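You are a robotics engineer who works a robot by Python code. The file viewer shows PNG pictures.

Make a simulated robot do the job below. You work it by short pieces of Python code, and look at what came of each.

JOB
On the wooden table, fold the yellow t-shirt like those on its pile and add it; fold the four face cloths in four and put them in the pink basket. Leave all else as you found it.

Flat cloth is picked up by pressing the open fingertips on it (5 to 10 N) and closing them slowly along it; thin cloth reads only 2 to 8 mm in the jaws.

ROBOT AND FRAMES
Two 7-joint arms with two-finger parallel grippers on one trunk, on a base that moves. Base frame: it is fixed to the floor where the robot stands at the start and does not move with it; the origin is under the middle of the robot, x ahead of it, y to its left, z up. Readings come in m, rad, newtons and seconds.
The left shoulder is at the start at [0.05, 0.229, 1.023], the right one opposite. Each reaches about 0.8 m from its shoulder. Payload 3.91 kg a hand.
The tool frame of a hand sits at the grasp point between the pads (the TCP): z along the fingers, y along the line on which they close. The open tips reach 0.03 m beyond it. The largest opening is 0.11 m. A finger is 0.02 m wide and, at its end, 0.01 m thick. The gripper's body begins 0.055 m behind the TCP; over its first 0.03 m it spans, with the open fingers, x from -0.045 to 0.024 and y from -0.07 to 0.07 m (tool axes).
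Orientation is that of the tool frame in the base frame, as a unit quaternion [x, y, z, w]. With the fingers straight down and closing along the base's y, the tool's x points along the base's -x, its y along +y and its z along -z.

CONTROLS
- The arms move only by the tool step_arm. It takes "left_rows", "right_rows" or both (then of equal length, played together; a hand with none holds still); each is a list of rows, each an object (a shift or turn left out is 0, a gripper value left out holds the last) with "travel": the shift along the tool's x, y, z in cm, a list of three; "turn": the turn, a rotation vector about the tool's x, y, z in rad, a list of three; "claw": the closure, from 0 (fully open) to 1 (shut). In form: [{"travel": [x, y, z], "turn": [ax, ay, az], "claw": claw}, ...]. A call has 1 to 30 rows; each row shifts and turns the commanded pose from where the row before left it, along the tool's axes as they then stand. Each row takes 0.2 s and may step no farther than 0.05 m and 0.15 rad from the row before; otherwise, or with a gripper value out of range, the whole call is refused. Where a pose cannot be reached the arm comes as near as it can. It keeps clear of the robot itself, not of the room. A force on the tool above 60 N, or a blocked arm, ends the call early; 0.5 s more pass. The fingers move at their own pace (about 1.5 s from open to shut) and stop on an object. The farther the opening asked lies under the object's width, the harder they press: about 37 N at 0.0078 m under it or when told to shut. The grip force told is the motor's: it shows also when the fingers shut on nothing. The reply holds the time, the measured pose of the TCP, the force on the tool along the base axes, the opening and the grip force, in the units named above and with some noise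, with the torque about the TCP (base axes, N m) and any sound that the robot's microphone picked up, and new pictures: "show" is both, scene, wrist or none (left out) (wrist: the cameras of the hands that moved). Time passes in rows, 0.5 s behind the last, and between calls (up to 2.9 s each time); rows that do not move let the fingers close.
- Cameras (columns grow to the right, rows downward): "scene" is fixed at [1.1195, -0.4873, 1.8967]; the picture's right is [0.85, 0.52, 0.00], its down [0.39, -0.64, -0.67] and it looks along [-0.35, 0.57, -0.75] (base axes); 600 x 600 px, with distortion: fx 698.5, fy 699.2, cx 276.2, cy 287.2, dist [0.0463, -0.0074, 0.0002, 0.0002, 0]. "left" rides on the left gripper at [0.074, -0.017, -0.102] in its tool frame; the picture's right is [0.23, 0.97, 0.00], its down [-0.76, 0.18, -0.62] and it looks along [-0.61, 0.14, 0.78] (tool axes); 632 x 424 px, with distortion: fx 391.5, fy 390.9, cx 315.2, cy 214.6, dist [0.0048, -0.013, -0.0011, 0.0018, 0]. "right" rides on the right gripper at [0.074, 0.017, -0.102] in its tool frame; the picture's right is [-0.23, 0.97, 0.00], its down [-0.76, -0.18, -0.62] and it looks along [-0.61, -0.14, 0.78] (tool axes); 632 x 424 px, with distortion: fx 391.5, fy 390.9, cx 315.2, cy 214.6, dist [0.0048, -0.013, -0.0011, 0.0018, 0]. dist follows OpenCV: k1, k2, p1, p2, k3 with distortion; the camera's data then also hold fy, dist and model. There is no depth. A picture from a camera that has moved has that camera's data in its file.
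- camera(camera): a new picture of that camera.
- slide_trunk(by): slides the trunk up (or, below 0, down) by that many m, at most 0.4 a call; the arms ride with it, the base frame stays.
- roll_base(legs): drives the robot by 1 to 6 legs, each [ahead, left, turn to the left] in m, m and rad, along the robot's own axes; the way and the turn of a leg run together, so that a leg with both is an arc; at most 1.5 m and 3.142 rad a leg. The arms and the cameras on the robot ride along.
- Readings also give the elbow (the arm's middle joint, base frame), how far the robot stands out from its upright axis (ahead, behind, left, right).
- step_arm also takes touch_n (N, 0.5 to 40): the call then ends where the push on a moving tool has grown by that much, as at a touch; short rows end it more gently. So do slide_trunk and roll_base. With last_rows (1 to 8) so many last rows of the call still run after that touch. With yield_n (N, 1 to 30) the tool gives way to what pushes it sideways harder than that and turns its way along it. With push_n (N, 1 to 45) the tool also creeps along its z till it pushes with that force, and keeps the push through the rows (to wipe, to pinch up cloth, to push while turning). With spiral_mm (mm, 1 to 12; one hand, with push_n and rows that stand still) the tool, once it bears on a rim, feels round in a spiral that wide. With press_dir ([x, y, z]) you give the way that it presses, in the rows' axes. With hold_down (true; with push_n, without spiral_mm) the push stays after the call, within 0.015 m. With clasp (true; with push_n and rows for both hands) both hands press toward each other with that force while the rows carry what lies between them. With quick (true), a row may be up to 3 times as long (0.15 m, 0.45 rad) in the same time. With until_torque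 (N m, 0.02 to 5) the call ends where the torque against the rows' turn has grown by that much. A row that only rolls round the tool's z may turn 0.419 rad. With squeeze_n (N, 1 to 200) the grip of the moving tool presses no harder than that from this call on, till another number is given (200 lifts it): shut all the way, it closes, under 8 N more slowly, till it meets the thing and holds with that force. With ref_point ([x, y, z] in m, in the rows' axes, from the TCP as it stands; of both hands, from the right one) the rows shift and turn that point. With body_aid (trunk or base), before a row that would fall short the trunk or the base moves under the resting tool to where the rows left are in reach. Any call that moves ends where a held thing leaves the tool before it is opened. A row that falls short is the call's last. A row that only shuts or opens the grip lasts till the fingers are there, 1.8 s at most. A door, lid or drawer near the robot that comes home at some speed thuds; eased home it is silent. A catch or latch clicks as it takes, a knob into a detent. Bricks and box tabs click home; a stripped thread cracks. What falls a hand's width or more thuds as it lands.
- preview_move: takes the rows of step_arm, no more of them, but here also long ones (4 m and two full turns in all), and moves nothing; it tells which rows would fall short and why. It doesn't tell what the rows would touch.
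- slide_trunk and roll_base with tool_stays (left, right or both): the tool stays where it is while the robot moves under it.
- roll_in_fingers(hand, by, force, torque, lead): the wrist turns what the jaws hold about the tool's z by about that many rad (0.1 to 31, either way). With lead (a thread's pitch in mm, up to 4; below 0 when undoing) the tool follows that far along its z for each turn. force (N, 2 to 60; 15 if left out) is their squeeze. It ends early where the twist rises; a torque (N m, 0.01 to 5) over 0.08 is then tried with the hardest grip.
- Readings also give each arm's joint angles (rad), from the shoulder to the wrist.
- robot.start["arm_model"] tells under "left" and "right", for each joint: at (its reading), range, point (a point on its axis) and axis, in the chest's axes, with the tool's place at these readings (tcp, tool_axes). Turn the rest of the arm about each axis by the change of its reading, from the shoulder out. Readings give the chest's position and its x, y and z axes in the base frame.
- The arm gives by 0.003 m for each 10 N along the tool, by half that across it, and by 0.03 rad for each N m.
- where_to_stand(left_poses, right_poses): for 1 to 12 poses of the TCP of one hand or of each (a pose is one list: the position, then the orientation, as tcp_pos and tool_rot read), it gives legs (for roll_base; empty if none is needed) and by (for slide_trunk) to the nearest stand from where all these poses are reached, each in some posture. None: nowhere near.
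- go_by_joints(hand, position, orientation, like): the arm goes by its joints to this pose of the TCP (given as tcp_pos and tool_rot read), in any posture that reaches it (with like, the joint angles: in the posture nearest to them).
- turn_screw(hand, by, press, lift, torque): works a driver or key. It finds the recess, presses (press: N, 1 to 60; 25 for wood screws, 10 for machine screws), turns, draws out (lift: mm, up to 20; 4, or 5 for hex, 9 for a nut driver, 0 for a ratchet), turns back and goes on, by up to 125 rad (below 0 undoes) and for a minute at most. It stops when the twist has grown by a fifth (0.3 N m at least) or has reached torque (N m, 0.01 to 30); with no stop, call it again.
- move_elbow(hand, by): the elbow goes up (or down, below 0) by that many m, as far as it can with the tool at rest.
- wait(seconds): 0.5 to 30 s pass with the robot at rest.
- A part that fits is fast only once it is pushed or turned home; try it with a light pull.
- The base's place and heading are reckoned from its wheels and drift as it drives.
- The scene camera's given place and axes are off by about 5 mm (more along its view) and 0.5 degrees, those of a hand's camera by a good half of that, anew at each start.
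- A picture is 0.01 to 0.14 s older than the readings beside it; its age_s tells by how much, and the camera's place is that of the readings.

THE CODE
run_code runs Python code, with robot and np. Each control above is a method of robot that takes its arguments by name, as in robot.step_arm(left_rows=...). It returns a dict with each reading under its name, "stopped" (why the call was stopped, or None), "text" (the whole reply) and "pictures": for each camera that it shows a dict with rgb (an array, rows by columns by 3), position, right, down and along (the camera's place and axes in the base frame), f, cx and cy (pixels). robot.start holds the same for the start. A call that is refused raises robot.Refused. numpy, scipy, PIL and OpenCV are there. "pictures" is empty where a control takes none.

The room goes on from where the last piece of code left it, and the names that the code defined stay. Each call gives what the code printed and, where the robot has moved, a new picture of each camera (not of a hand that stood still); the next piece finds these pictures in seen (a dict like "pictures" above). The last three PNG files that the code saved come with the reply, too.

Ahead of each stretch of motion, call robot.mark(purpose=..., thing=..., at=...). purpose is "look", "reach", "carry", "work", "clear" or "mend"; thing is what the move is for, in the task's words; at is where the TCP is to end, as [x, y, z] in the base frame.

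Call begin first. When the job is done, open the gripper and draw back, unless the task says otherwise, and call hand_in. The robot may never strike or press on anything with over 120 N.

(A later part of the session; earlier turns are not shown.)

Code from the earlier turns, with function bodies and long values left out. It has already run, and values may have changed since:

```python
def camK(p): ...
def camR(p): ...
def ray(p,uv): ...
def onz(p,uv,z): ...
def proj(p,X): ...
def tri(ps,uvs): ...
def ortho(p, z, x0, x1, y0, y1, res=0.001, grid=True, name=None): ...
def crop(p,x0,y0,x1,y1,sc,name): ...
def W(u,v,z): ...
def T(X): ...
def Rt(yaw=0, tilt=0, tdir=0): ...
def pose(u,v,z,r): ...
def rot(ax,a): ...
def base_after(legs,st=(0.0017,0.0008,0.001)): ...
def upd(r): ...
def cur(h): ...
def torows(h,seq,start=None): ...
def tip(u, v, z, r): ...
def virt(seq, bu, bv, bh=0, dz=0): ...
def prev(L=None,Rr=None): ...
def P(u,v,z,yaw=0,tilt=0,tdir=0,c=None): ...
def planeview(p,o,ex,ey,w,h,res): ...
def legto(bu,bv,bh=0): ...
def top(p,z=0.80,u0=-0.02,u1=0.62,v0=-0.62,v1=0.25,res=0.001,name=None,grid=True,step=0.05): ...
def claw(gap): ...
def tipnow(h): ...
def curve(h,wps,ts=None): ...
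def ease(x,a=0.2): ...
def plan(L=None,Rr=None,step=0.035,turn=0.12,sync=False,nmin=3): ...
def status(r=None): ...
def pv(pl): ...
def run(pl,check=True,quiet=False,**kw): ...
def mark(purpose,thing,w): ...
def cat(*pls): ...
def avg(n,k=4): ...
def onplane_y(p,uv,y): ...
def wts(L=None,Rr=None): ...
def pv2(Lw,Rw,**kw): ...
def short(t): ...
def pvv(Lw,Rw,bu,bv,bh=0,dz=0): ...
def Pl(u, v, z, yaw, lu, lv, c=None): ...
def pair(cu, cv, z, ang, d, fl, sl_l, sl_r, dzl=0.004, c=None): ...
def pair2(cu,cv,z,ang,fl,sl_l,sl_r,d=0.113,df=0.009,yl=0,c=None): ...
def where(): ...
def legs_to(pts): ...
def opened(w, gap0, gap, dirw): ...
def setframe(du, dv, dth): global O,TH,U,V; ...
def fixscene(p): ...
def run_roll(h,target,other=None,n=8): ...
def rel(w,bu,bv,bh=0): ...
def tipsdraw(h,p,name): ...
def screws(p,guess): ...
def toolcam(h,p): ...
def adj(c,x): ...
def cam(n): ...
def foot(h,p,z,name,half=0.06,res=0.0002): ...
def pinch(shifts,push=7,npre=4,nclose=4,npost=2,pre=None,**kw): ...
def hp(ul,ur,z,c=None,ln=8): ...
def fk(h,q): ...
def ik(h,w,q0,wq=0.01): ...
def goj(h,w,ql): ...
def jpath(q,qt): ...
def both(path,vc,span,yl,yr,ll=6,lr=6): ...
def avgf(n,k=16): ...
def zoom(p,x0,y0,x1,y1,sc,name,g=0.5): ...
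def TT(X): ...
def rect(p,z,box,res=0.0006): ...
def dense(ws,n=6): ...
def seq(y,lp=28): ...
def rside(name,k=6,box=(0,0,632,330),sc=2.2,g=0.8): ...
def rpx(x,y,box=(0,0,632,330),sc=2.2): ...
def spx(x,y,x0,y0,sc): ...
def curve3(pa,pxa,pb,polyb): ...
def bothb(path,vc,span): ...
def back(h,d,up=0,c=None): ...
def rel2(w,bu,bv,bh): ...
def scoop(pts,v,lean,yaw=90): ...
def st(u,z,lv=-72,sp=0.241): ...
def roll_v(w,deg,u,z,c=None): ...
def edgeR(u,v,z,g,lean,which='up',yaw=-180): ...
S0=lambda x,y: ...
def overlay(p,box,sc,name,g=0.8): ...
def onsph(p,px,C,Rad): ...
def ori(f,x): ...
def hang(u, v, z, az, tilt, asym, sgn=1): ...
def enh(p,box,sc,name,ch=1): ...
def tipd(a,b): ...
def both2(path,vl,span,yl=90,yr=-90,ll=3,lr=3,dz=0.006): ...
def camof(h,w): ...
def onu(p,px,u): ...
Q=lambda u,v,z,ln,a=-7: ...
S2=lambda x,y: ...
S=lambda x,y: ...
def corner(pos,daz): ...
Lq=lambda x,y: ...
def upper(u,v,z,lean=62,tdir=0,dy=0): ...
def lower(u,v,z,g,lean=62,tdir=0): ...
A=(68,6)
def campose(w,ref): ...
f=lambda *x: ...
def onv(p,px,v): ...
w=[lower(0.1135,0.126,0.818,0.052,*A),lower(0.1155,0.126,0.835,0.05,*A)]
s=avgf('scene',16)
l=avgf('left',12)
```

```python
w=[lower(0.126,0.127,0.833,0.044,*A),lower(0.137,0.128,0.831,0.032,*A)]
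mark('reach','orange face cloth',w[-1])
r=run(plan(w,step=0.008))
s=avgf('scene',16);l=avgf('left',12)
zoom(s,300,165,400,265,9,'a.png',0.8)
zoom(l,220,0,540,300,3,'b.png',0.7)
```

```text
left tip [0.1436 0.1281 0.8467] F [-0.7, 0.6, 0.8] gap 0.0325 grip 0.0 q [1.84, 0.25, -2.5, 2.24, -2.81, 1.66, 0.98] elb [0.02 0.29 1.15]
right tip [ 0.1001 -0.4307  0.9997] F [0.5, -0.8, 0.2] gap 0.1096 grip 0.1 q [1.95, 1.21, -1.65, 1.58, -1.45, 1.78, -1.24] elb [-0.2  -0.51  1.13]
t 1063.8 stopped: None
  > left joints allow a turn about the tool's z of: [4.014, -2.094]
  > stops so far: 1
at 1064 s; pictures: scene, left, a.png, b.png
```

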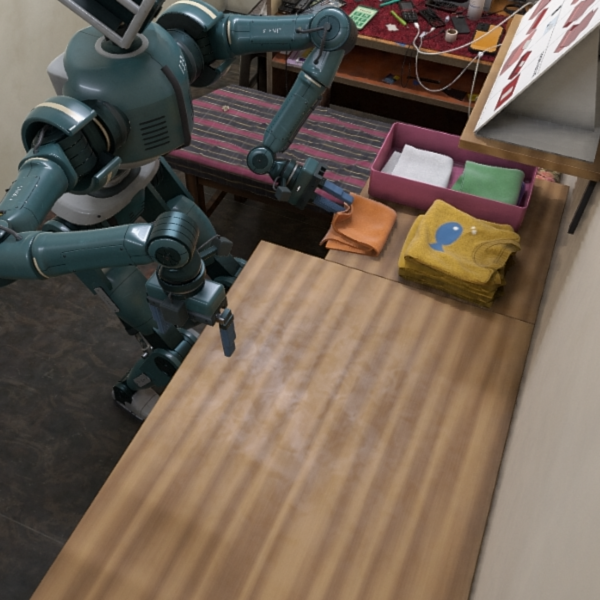

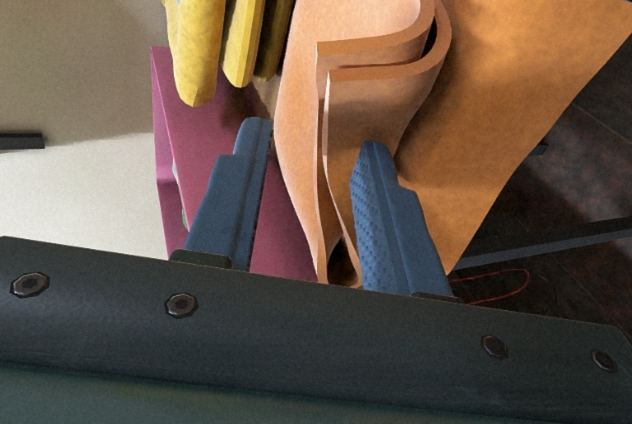

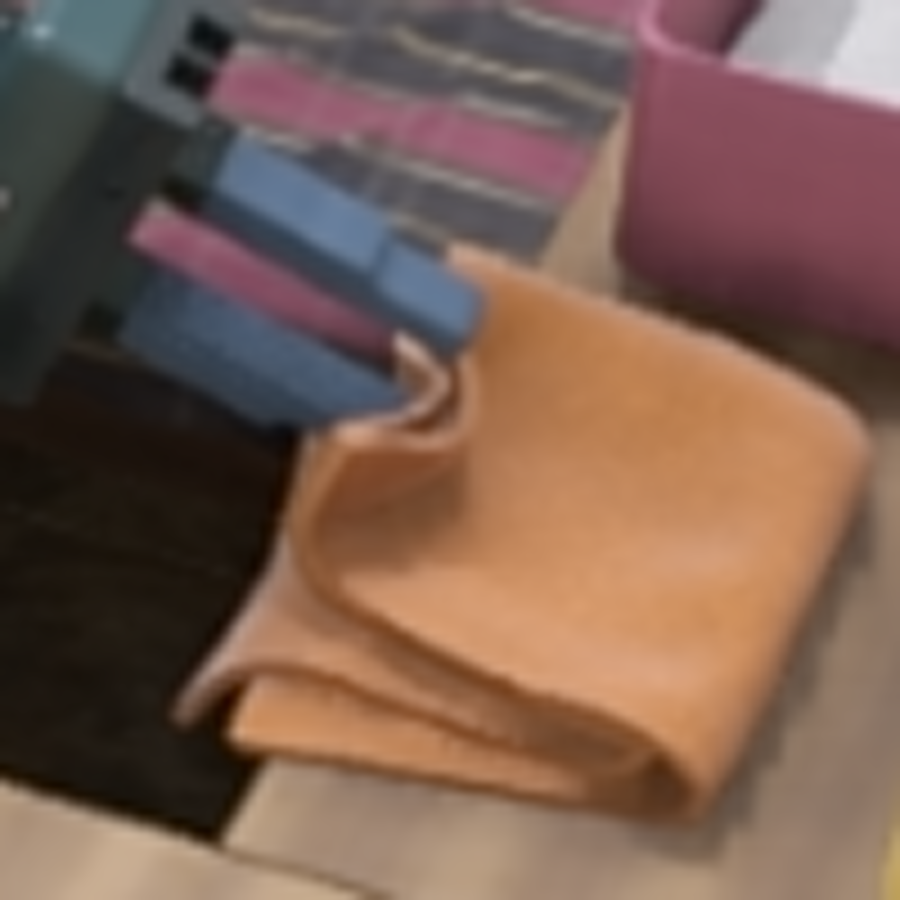

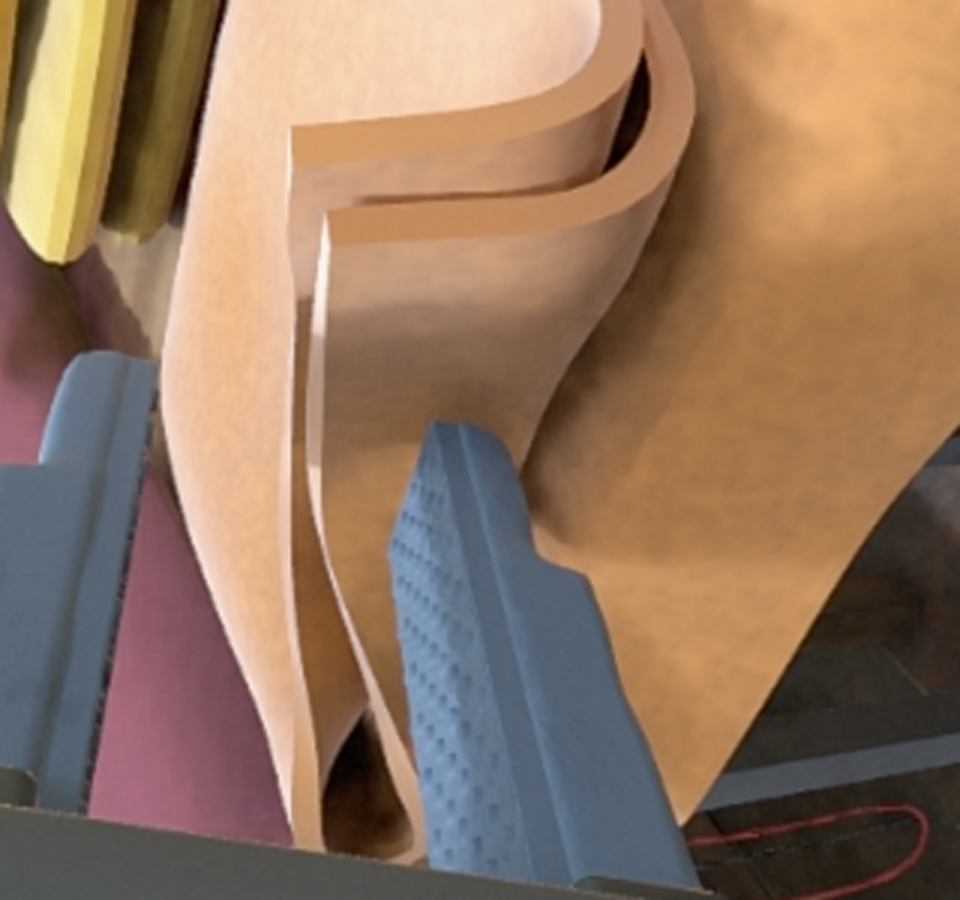

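```python
w=[lower(0.123,0.127,0.827,0.0325,*A)]
mark('reach','orange face cloth',w[-1])
r=run(plan(w,step=0.007))
s=avgf('scene',16);l=avgf('left',12)
zoom(s,300,165,400,265,9,'a.png',0.8)
zoom(l,220,0,540,300,3,'b.png',0.7)
```

```text
left tip [0.1289 0.1278 0.8427] F [-0.5, 0.6, 0.8] gap 0.0325 grip 0.2 q [1.82, 0.23, -2.49, 2.27, -2.82, 1.72, 1.0] elb [0.02 0.28 1.15]
right tip [ 0.1001 -0.4307  0.9997] F [0.3, -0.8, 0.3] gap 0.1096 grip 0.2 q [1.95, 1.21, -1.65, 1.58, -1.45, 1.78, -1.24] elb [-0.2  -0.51  1.13]
t 1065.0 stopped: None
  > left joints allow a turn about the tool's z of: [4.014, -2.094]
  > stops so far: 1
at 1065 s; pictures: scene, left, a.png, b.png
```

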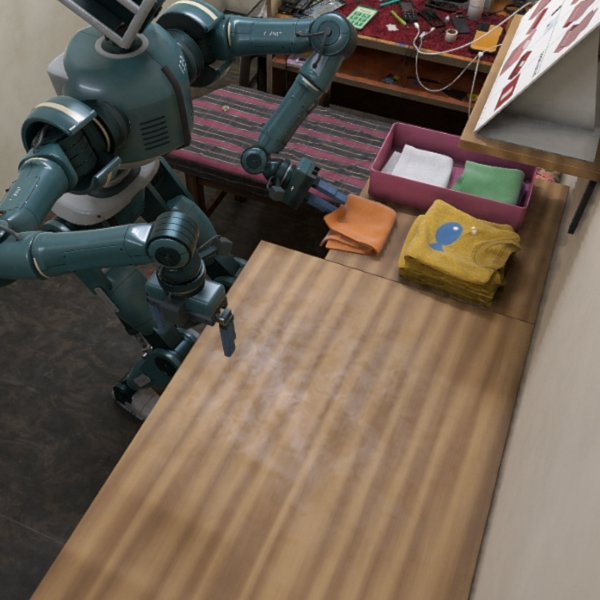

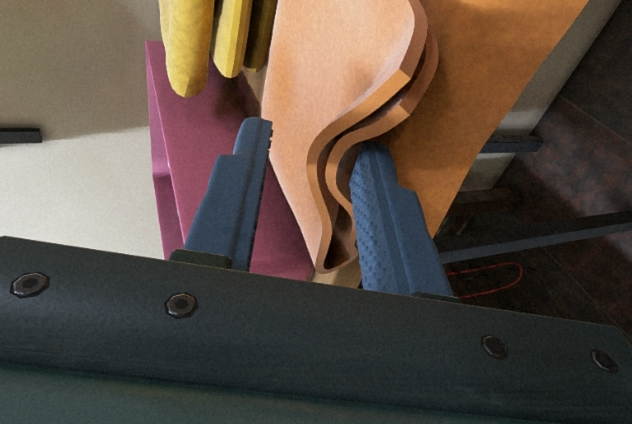

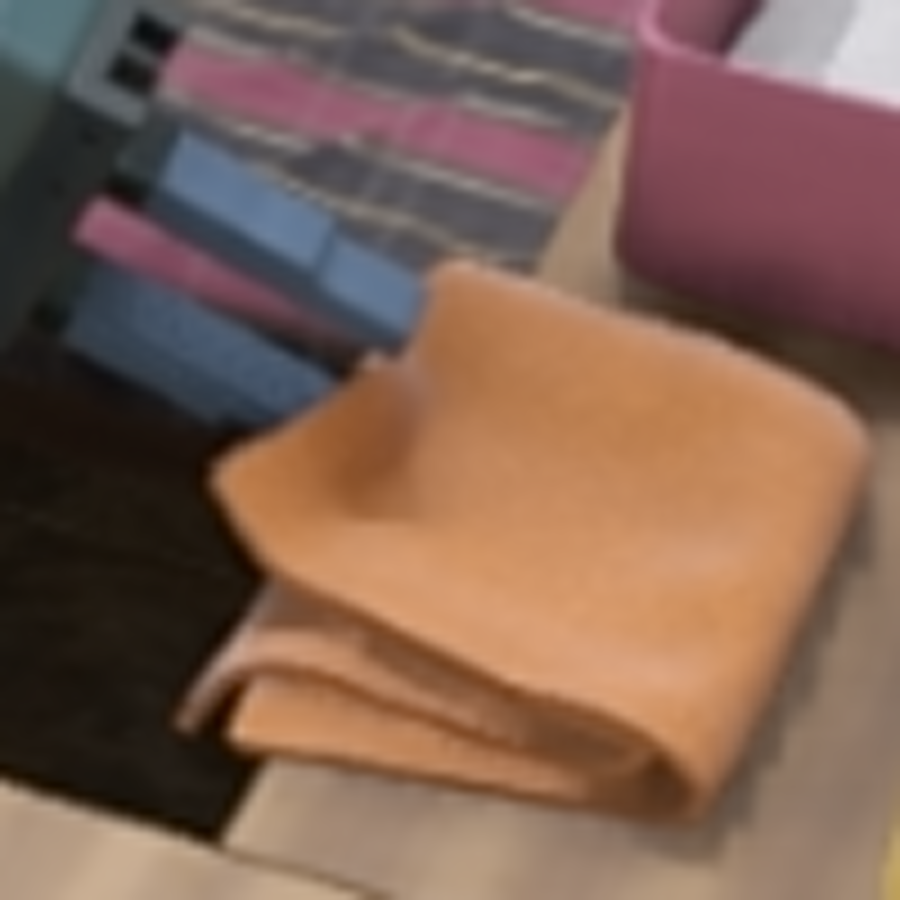

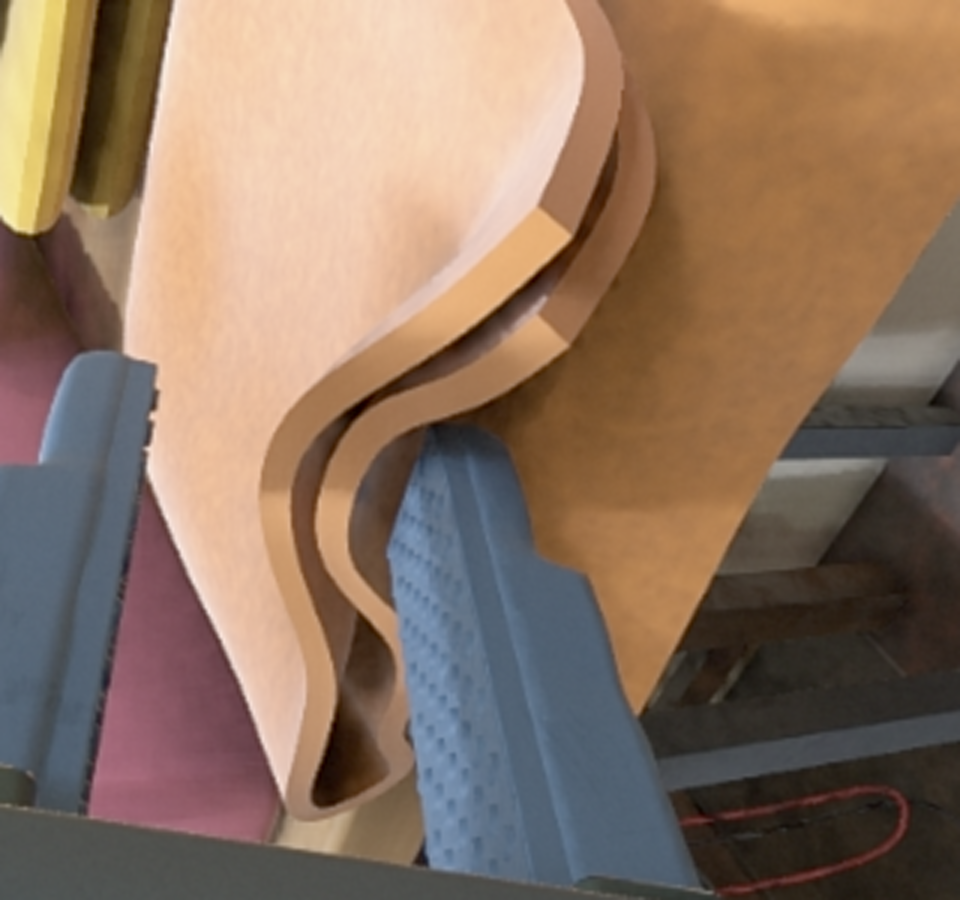

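```python
w=[lower(0.1225,0.127,0.826,0.025,*A),lower(0.122,0.127,0.825,0.017,*A),lower(0.122,0.127,0.825,0.011,*A),lower(0.122,0.127,0.825,0,*A)]
mark('reach','orange face cloth',w[-1])
r=run({'left':w+[w[-1]]*4},squeeze_n=20)
s=avgf('scene',16);l=avgf('left',12)
zoom(s,300,165,400,265,9,'a.png',0.8)
zoom(l,200,0,520,300,3,'b.png',0.7)
```

```text
left tip [0.1237 0.1273 0.8287] F [-0.6, 0.5, 0.6] gap 0.0048 grip 21.7 q [1.77, 0.21, -2.51, 2.26, -2.83, 1.74, 1.02] elb [0.03 0.28 1.13]
right tip [ 0.1001 -0.4307  0.9997] F [0.5, -0.9, 0.4] gap 0.1096 grip 0.1 q [1.95, 1.21, -1.65, 1.58, -1.45, 1.78, -1.24] elb [-0.2  -0.51  1.13]
t 1066.7 stopped: None
  > left joints allow a turn about the tool's z of: [4.014, -1.92]
  > stops so far: 1
at 1067 s; pictures: scene, left, a.png, b.png
```

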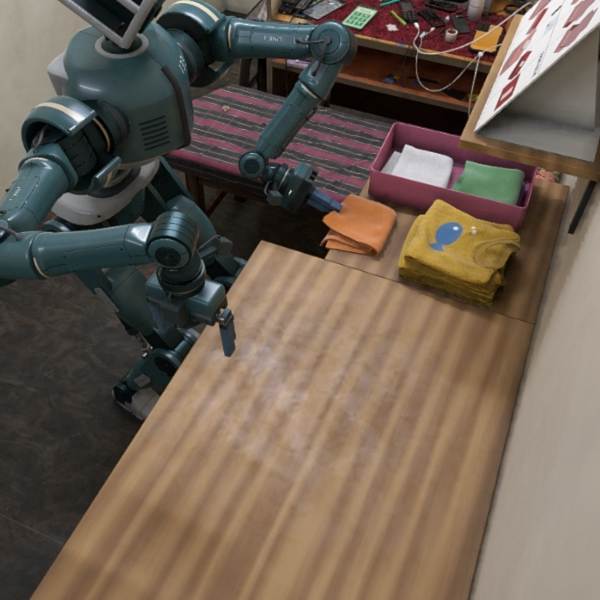

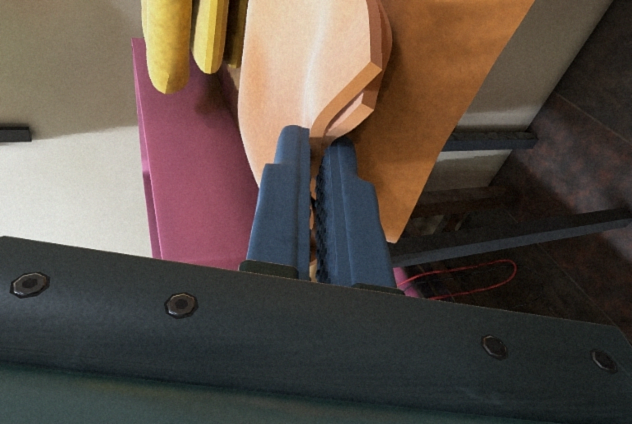

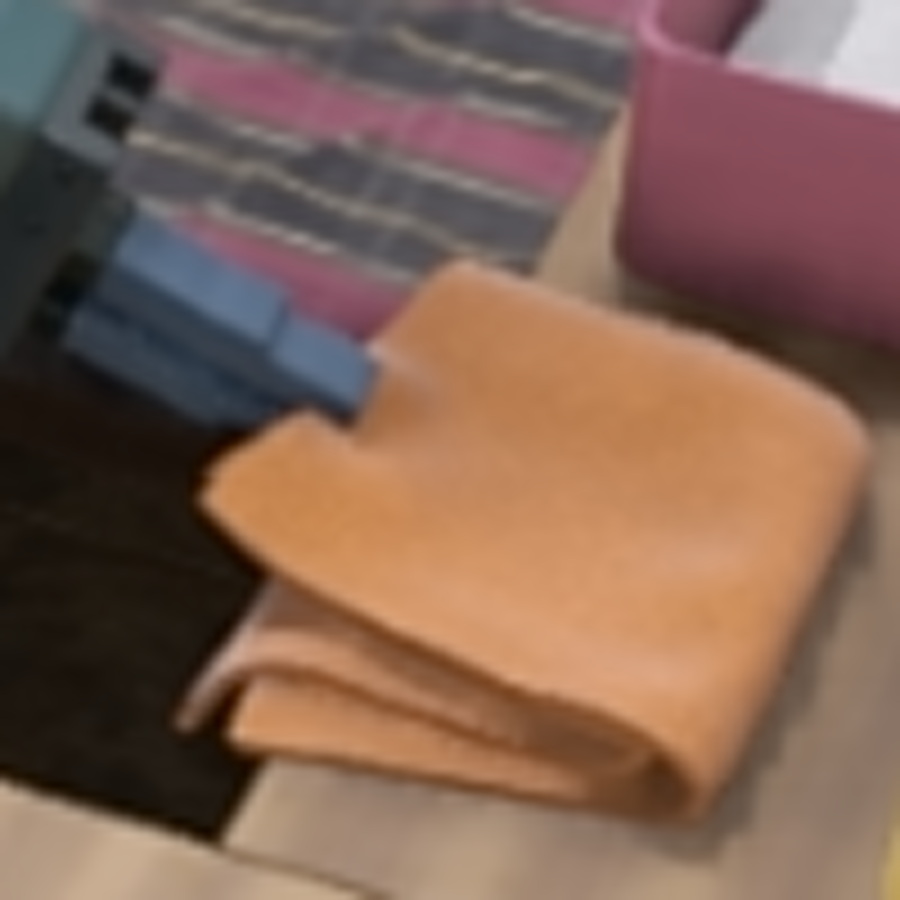

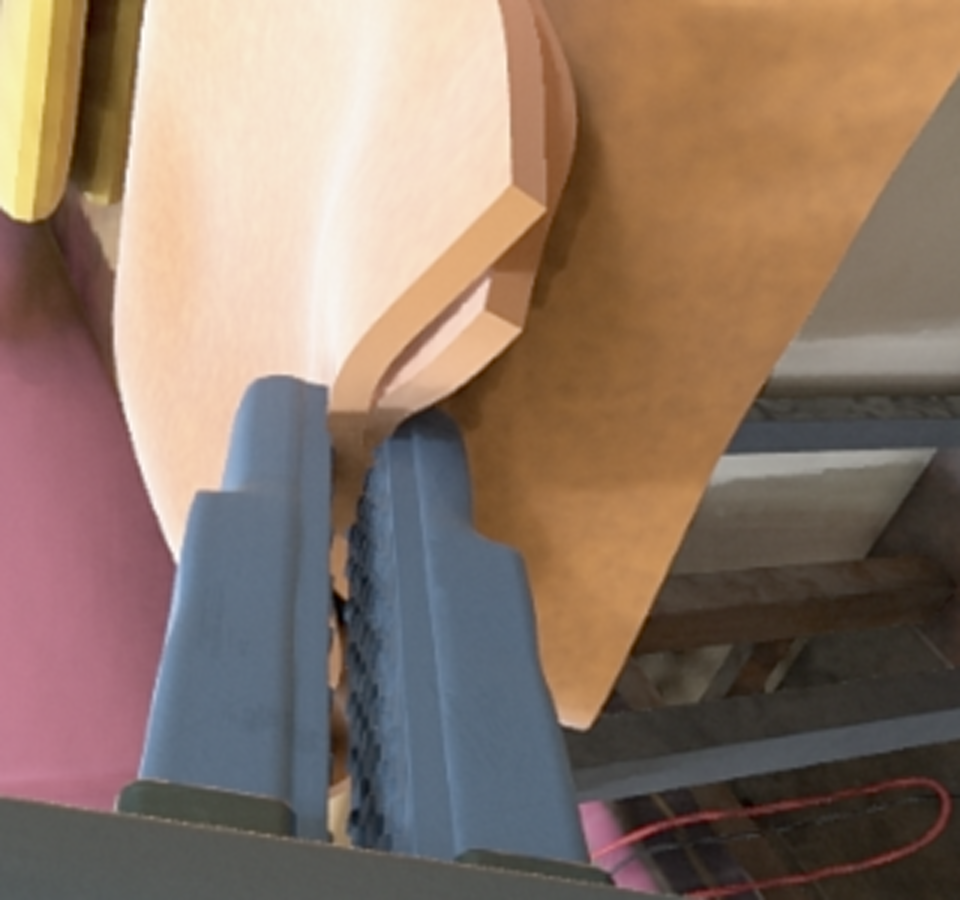

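```python
w=[lower(0.134,0.122,0.860,0,64,9),lower(0.141,0.106,0.874,0,61,15),lower(0.133,0.089,0.857,0,63,20)]
mark('work','orange face cloth',w[-1])
r=run(plan(w,step=0.012))
s=avgf('scene',16);l=avgf('left',12)
zoom(s,300,165,400,265,9,'a.png',0.8)
zoom(l,150,0,600,300,2.2,'b.png',0.7)
```

```text
left tip [0.1349 0.09   0.8607] F [-0.5, 0.7, 0.5] gap 0.0046 grip 21.7 q [1.81, 0.11, -2.24, 2.1, -2.4, 1.78, 0.96] elb [0.03 0.24 1.15]
right tip [ 0.1002 -0.4306  0.9997] F [0.4, -0.7, 0.3] gap 0.1096 grip 0.1 q [1.95, 1.21, -1.65, 1.58, -1.45, 1.78, -1.25] elb [-0.2  -0.51  1.13]
t 1069.3 stopped: None
  > left joints allow a turn about the tool's z of: [4.189, -2.443]
  > stops so far: 1
at 1069 s; pictures: scene, left, a.png, b.png
```

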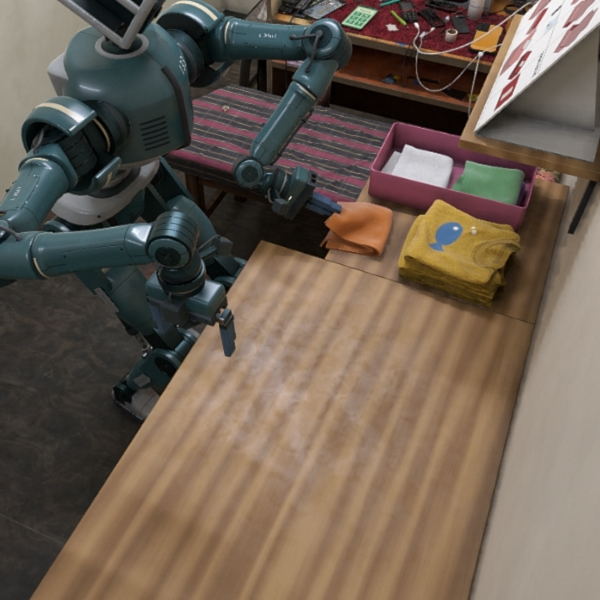

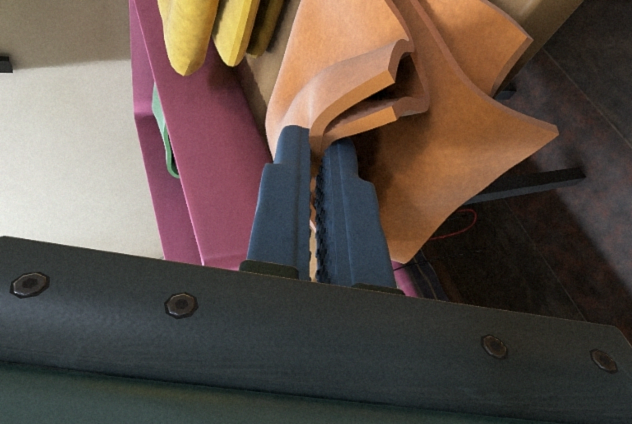

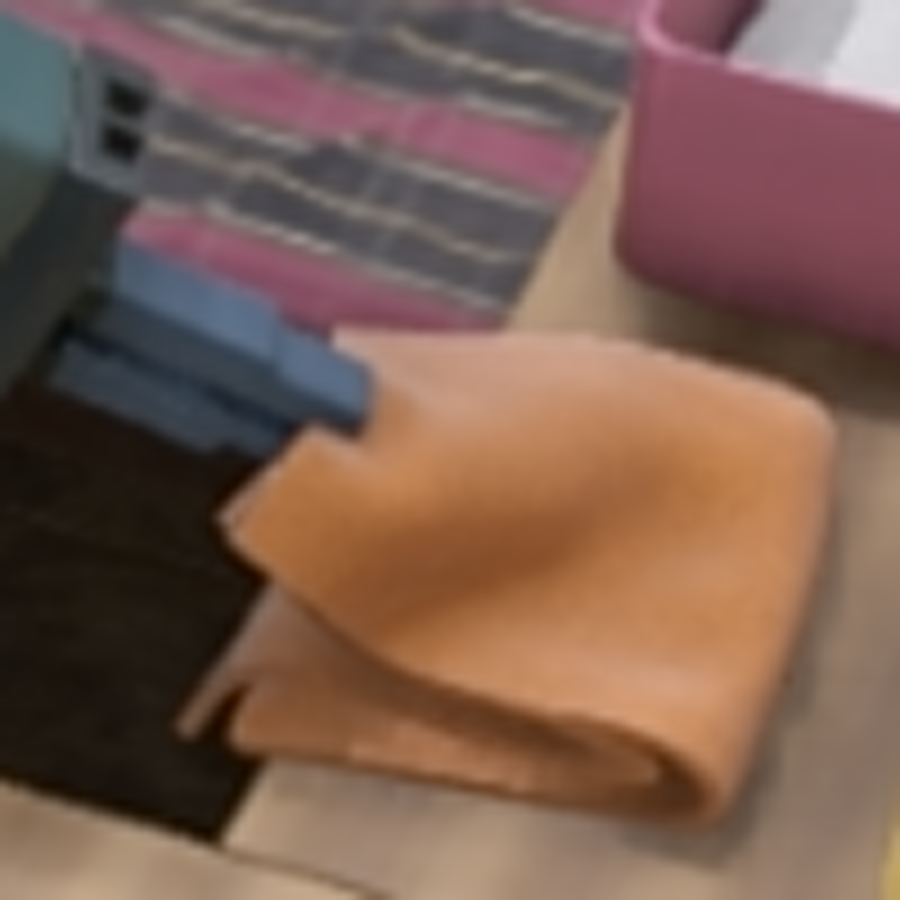

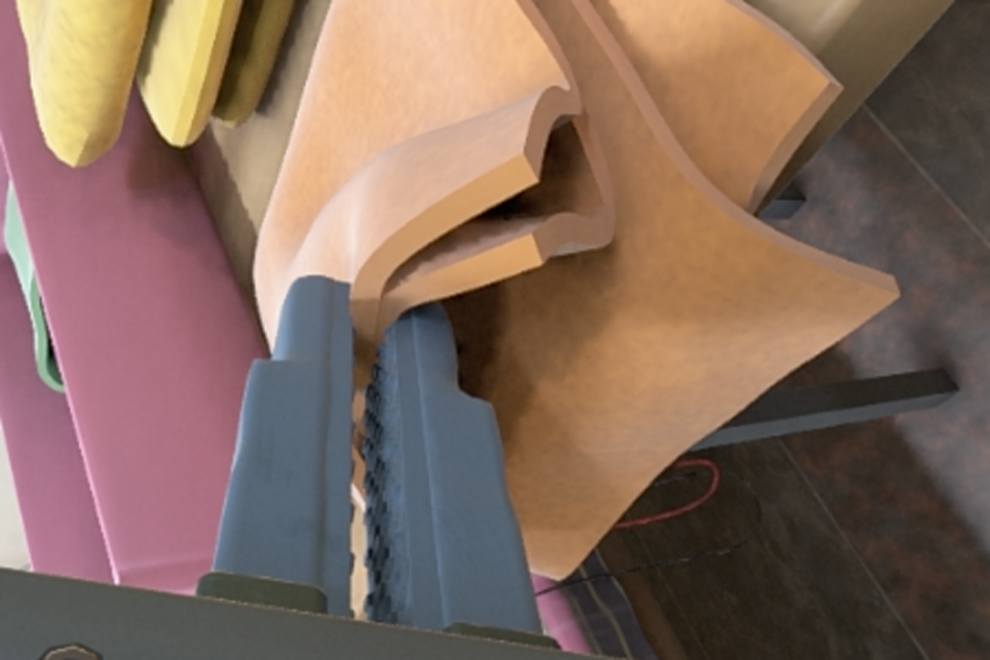

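```python
w=[lower(0.126,0.088,0.84,0,66,20),lower(0.122,0.088,0.821,0,70,20)]
mark('work','orange face cloth',w[-1])
r=run(plan(w,step=0.012))
s=avgf('scene',16);l=avgf('left',12)
zoom(s,300,165,400,265,9,'a.png',0.8)
zoom(l,150,0,632,300,2.0,'b.png',0.7)
```

```text
left tip [0.124  0.0881 0.8249] F [-0.4, 0.4, 1.0] gap 0.0048 grip 21.6 q [1.68, 0.0, -2.35, 2.03, -2.51, 1.9, 1.08] elb [0.03 0.21 1.11]
right tip [ 0.1001 -0.4307  0.9997] F [0.6, -0.9, 0.3] gap 0.1096 grip 0.1 q [1.95, 1.21, -1.65, 1.58, -1.45, 1.78, -1.25] elb [-0.2  -0.51  1.13]
t 1070.6 stopped: None
  > left joints allow a turn about the tool's z of: [4.363, -2.094]
  > stops so far: 1
at 1071 s; pictures: scene, left, a.png, b.png
```

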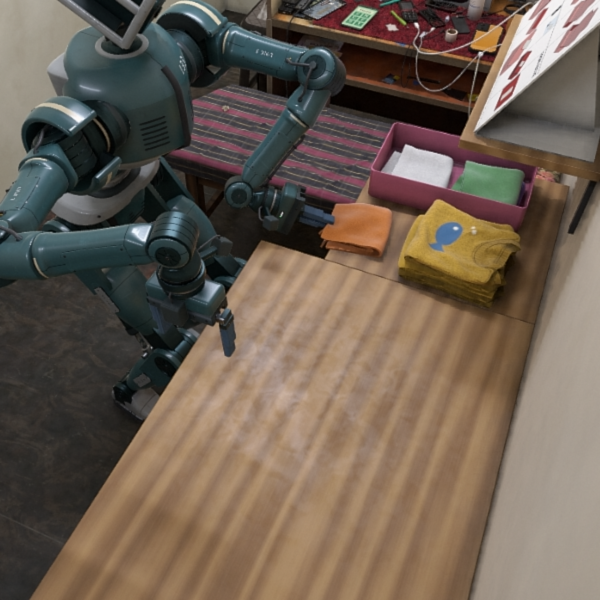

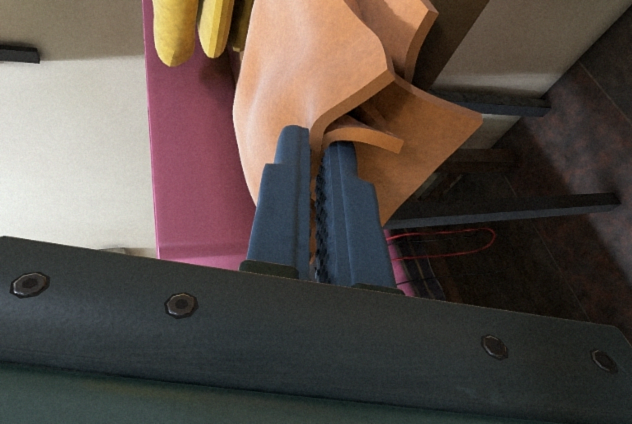

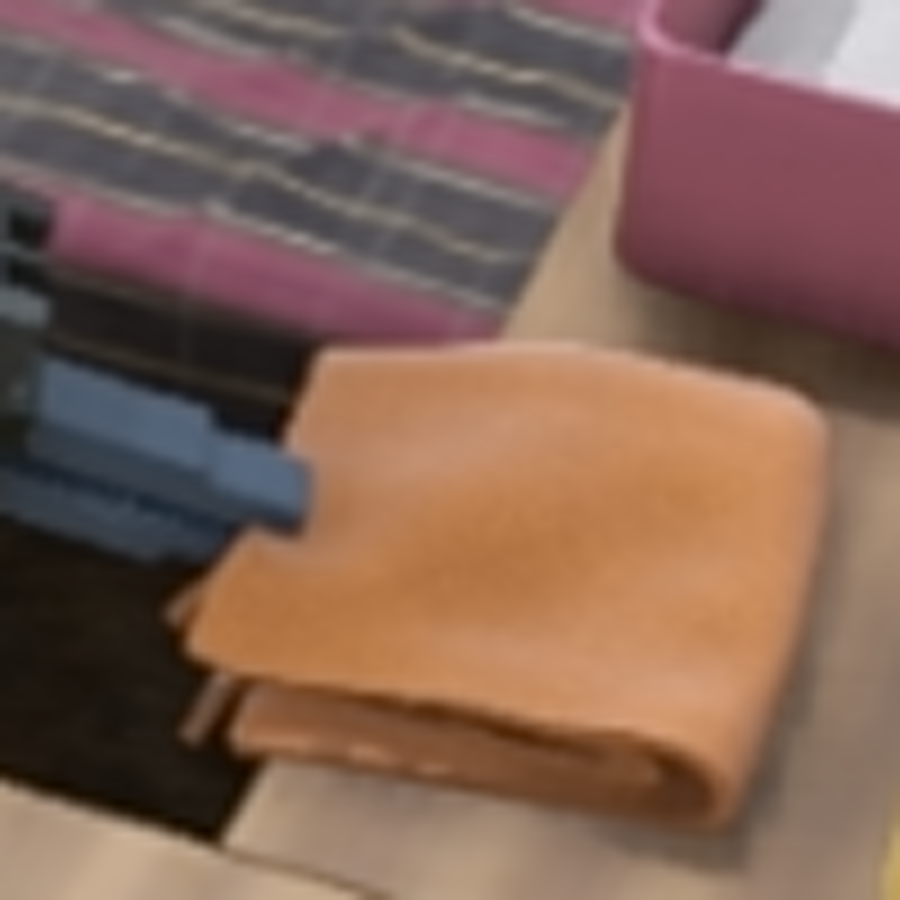

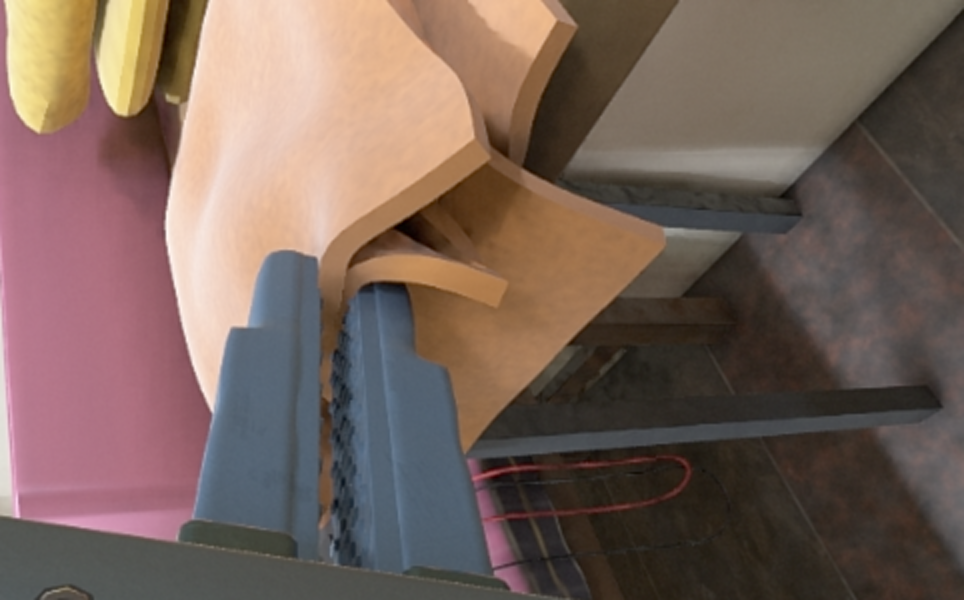

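```python
s=avgf('scene',40);l=avgf('left',24)
zoom(s,312,220,388,262,13,'a.png',0.7)
zoom(l,310,40,450,190,6,'b.png',0.55)
for nm,a_,b_ in (('L1',f(320.7,237.3),f(394.5,77)),('L2',f(318.5,233.5),f(402,148)),('L3',f(320.6,247.3),f(482,118)),('L4',f(326,247.7),f(437,13))):
    X,e=tri([s,l],[a_,b_-f(7.5,2.5)]);print(nm,T(X).round(3),e)
```

```text
L1 [0.122 0.047 0.815] [array([ 0.2, -0.4]), array([ 2.7, -1.4])]
L2 [0.11  0.066 0.806] [array([ 0.1, -0.4]), array([ 2.8, -1.5])]
L3 [0.119 0.059 0.771] [array([ 0.1, -0.1]), array([ 1. , -0.3])]
L4 [0.14  0.035 0.8  ] [array([ 0.1, -0.1]), array([ 1. , -0.5])]
at 1071 s; pictures: a.png, b.png
```

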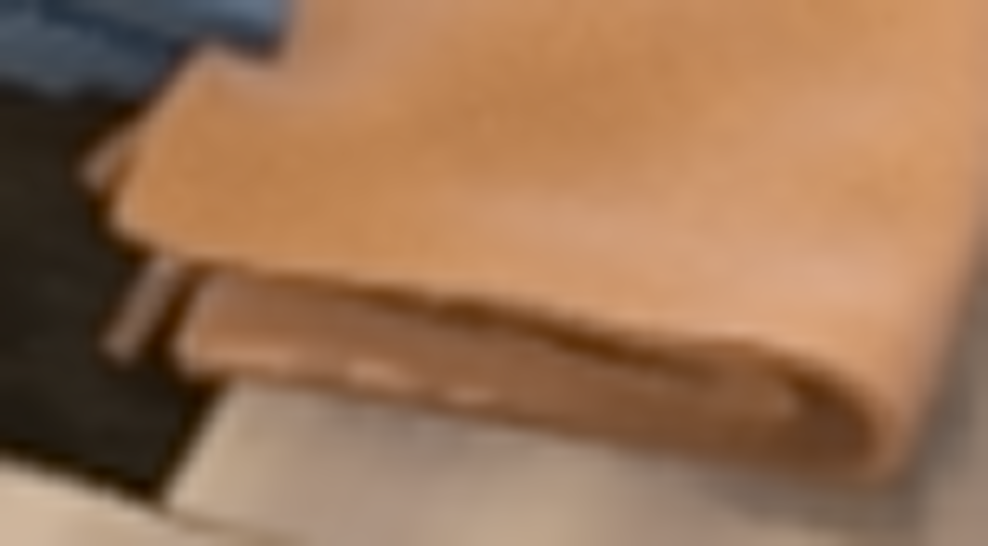

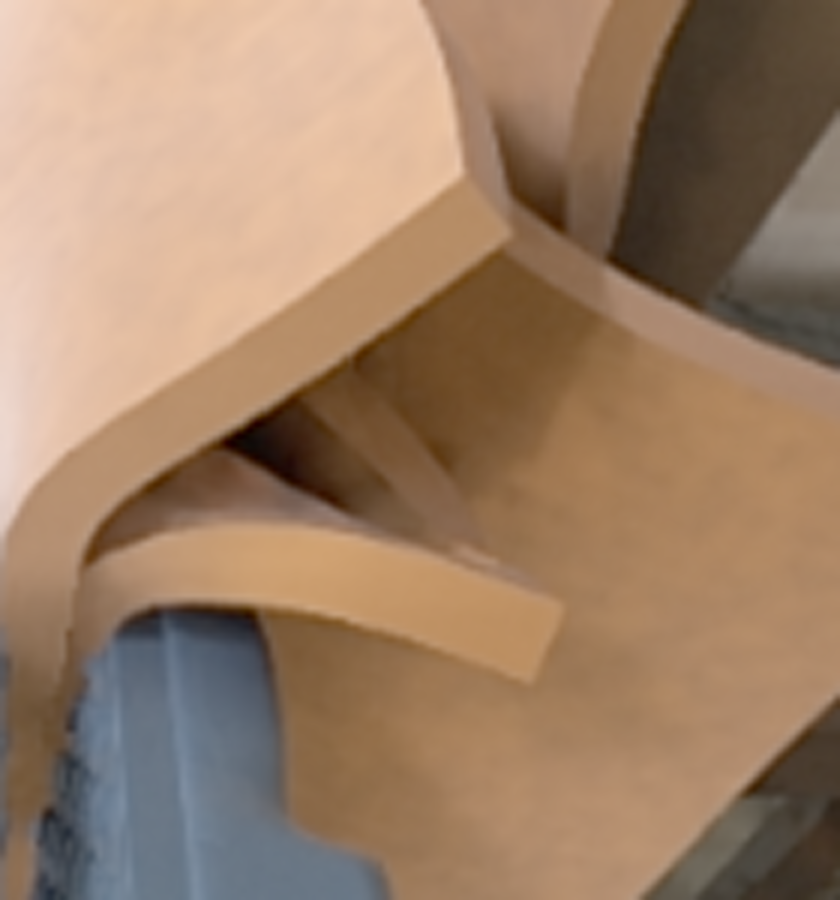

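```python
w1=[lower(0.122,0.088,0.820,0.016,70,20),lower(0.121,0.088,0.818,0.028,70,20)]
mark('clear','orange face cloth',w1[-1])
r=run({'left':w1+[w1[-1]]},quiet=True)
B=(62,8)
w=[lower(0.108,0.085,0.812,0.04,69,19),lower(0.086,0.085,0.797,0.06,66,15),lower(0.078,0.096,0.770,0.085,63,10),lower(0.100,0.102,0.754,0.092,*B),lower(0.120,0.104,0.754,0.092,*B)]
mark('reach','orange face cloth',w[-1])
r=run(plan(w,step=0.018))
s=avgf('scene',16);l=avgf('left',12)
zoom(s,300,165,400,265,9,'a.png',0.8)
zoom(l,150,0,632,300,2.0,'b.png',0.7)
```

```text
left tip [0.1417 0.107  0.7954] F [-0.5, 0.4, 0.4] gap 0.0915 grip 0.1 q [1.77, 0.11, -2.52, 2.11, -2.7, 1.56, 1.06] elb [0.03 0.25 1.14]
right tip [ 0.1001 -0.4307  0.9997] F [0.4, -0.7, 0.2] gap 0.1096 grip 0.0 q [1.95, 1.22, -1.65, 1.58, -1.45, 1.77, -1.24] elb [-0.2  -0.51  1.13]
t 1073.8 stopped: None
  > left joints allow a turn about the tool's z of: [4.014, -2.094]
  > stops so far: 1
at 1074 s; pictures: scene, left, a.png, b.png
```

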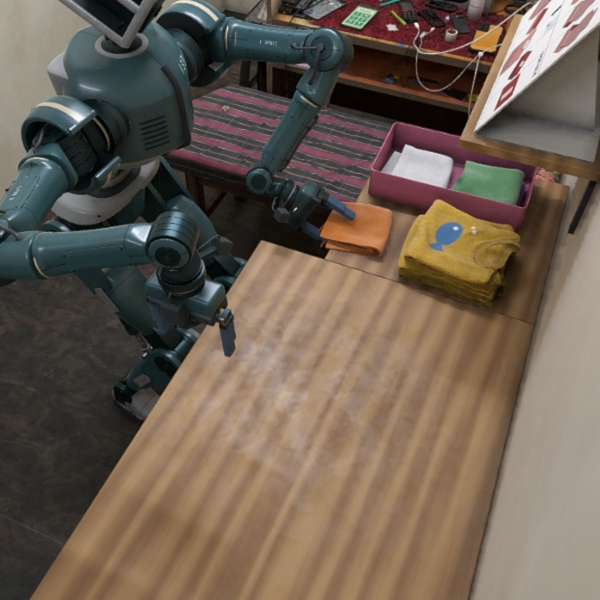

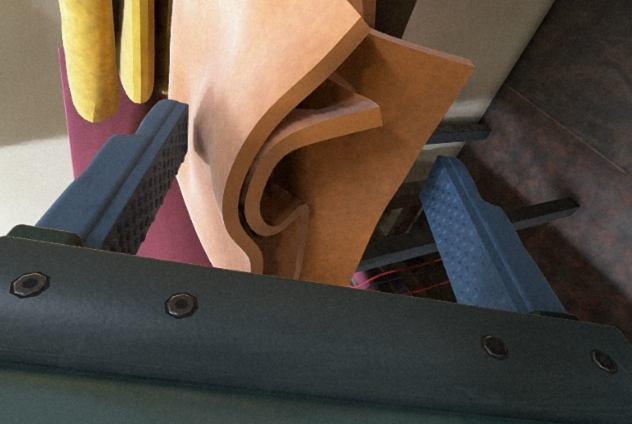

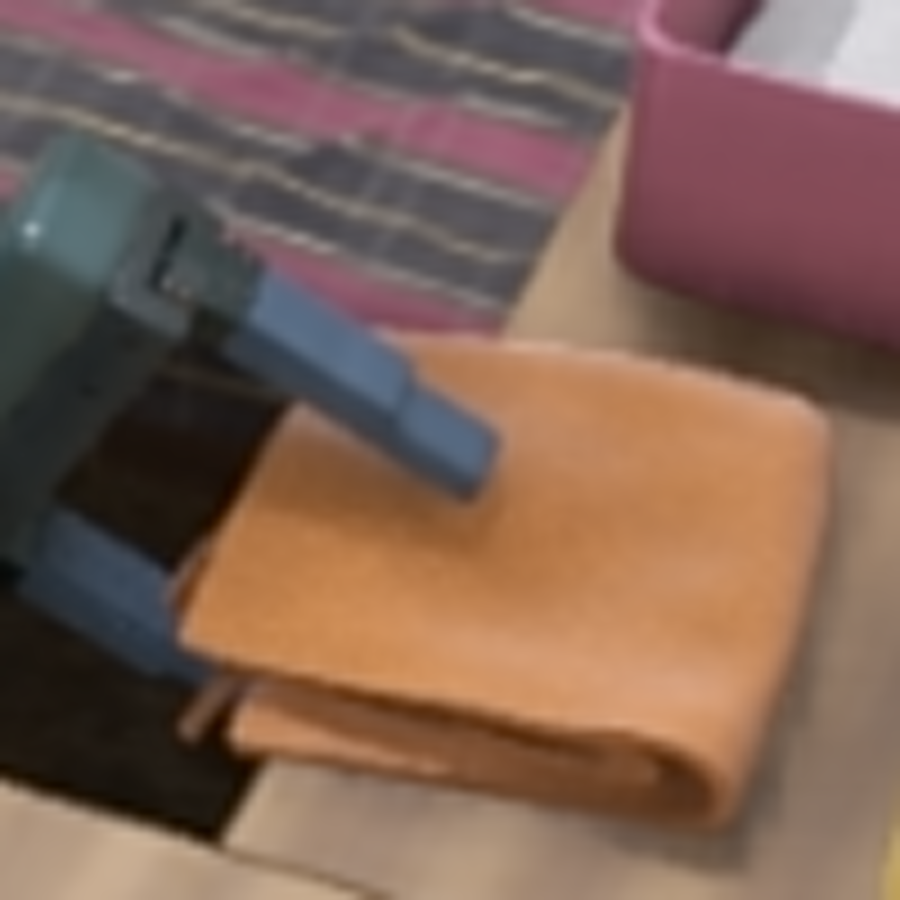

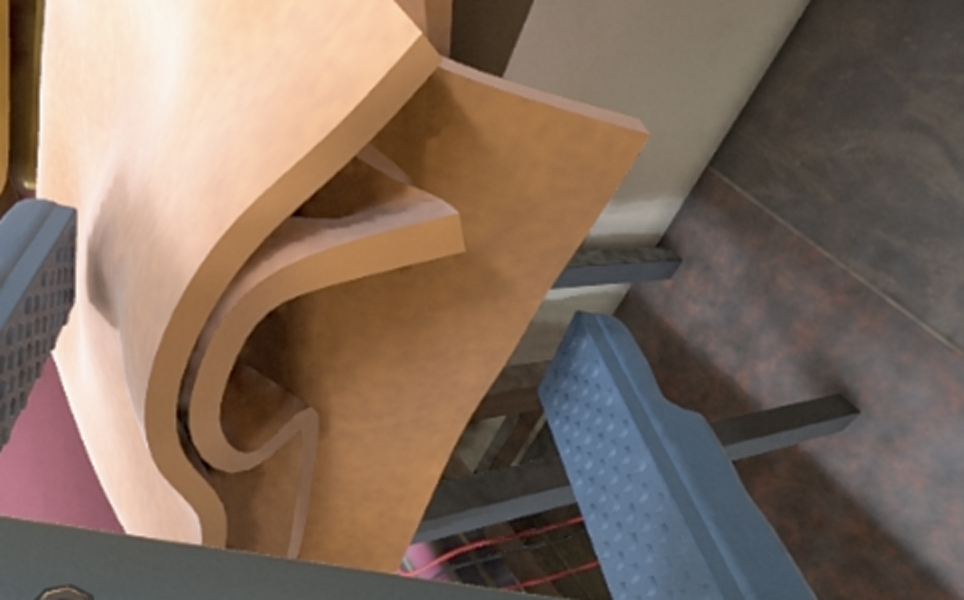

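```python
w=[lower(0.135,0.105,0.760,0.09,*B),lower(0.135,0.105,0.774,0.082,*B),lower(0.132,0.105,0.787,0.07,*B),lower(0.131,0.105,0.797,0.06,*B)]
mark('reach','orange face cloth',w[-1])
r=run(plan(w,step=0.008),touch_n=8)
s=avgf('scene',16);l=avgf('left',12)
zoom(s,300,165,400,265,9,'a.png',0.8)
zoom(l,150,0,632,300,2.0,'b.png',0.6)
```

```text
left tip [0.1459 0.1067 0.8246] F [-0.6, 0.4, 0.5] gap 0.0597 grip 0.0 q [1.85, 0.15, -2.48, 2.16, -2.64, 1.54, 1.01] elb [0.02 0.26 1.16]
right tip [ 0.1001 -0.4307  0.9997] F [0.2, -0.7, 0.2] gap 0.1096 grip 0.1 q [1.95, 1.22, -1.65, 1.58, -1.45, 1.77, -1.24] elb [-0.2  -0.51  1.13]
t 1076.1 stopped: None
  > left joints allow a turn about the tool's z of: [4.014, -2.269]
  > stops so far: 1
at 1076 s; pictures: scene, left, a.png, b.png
```

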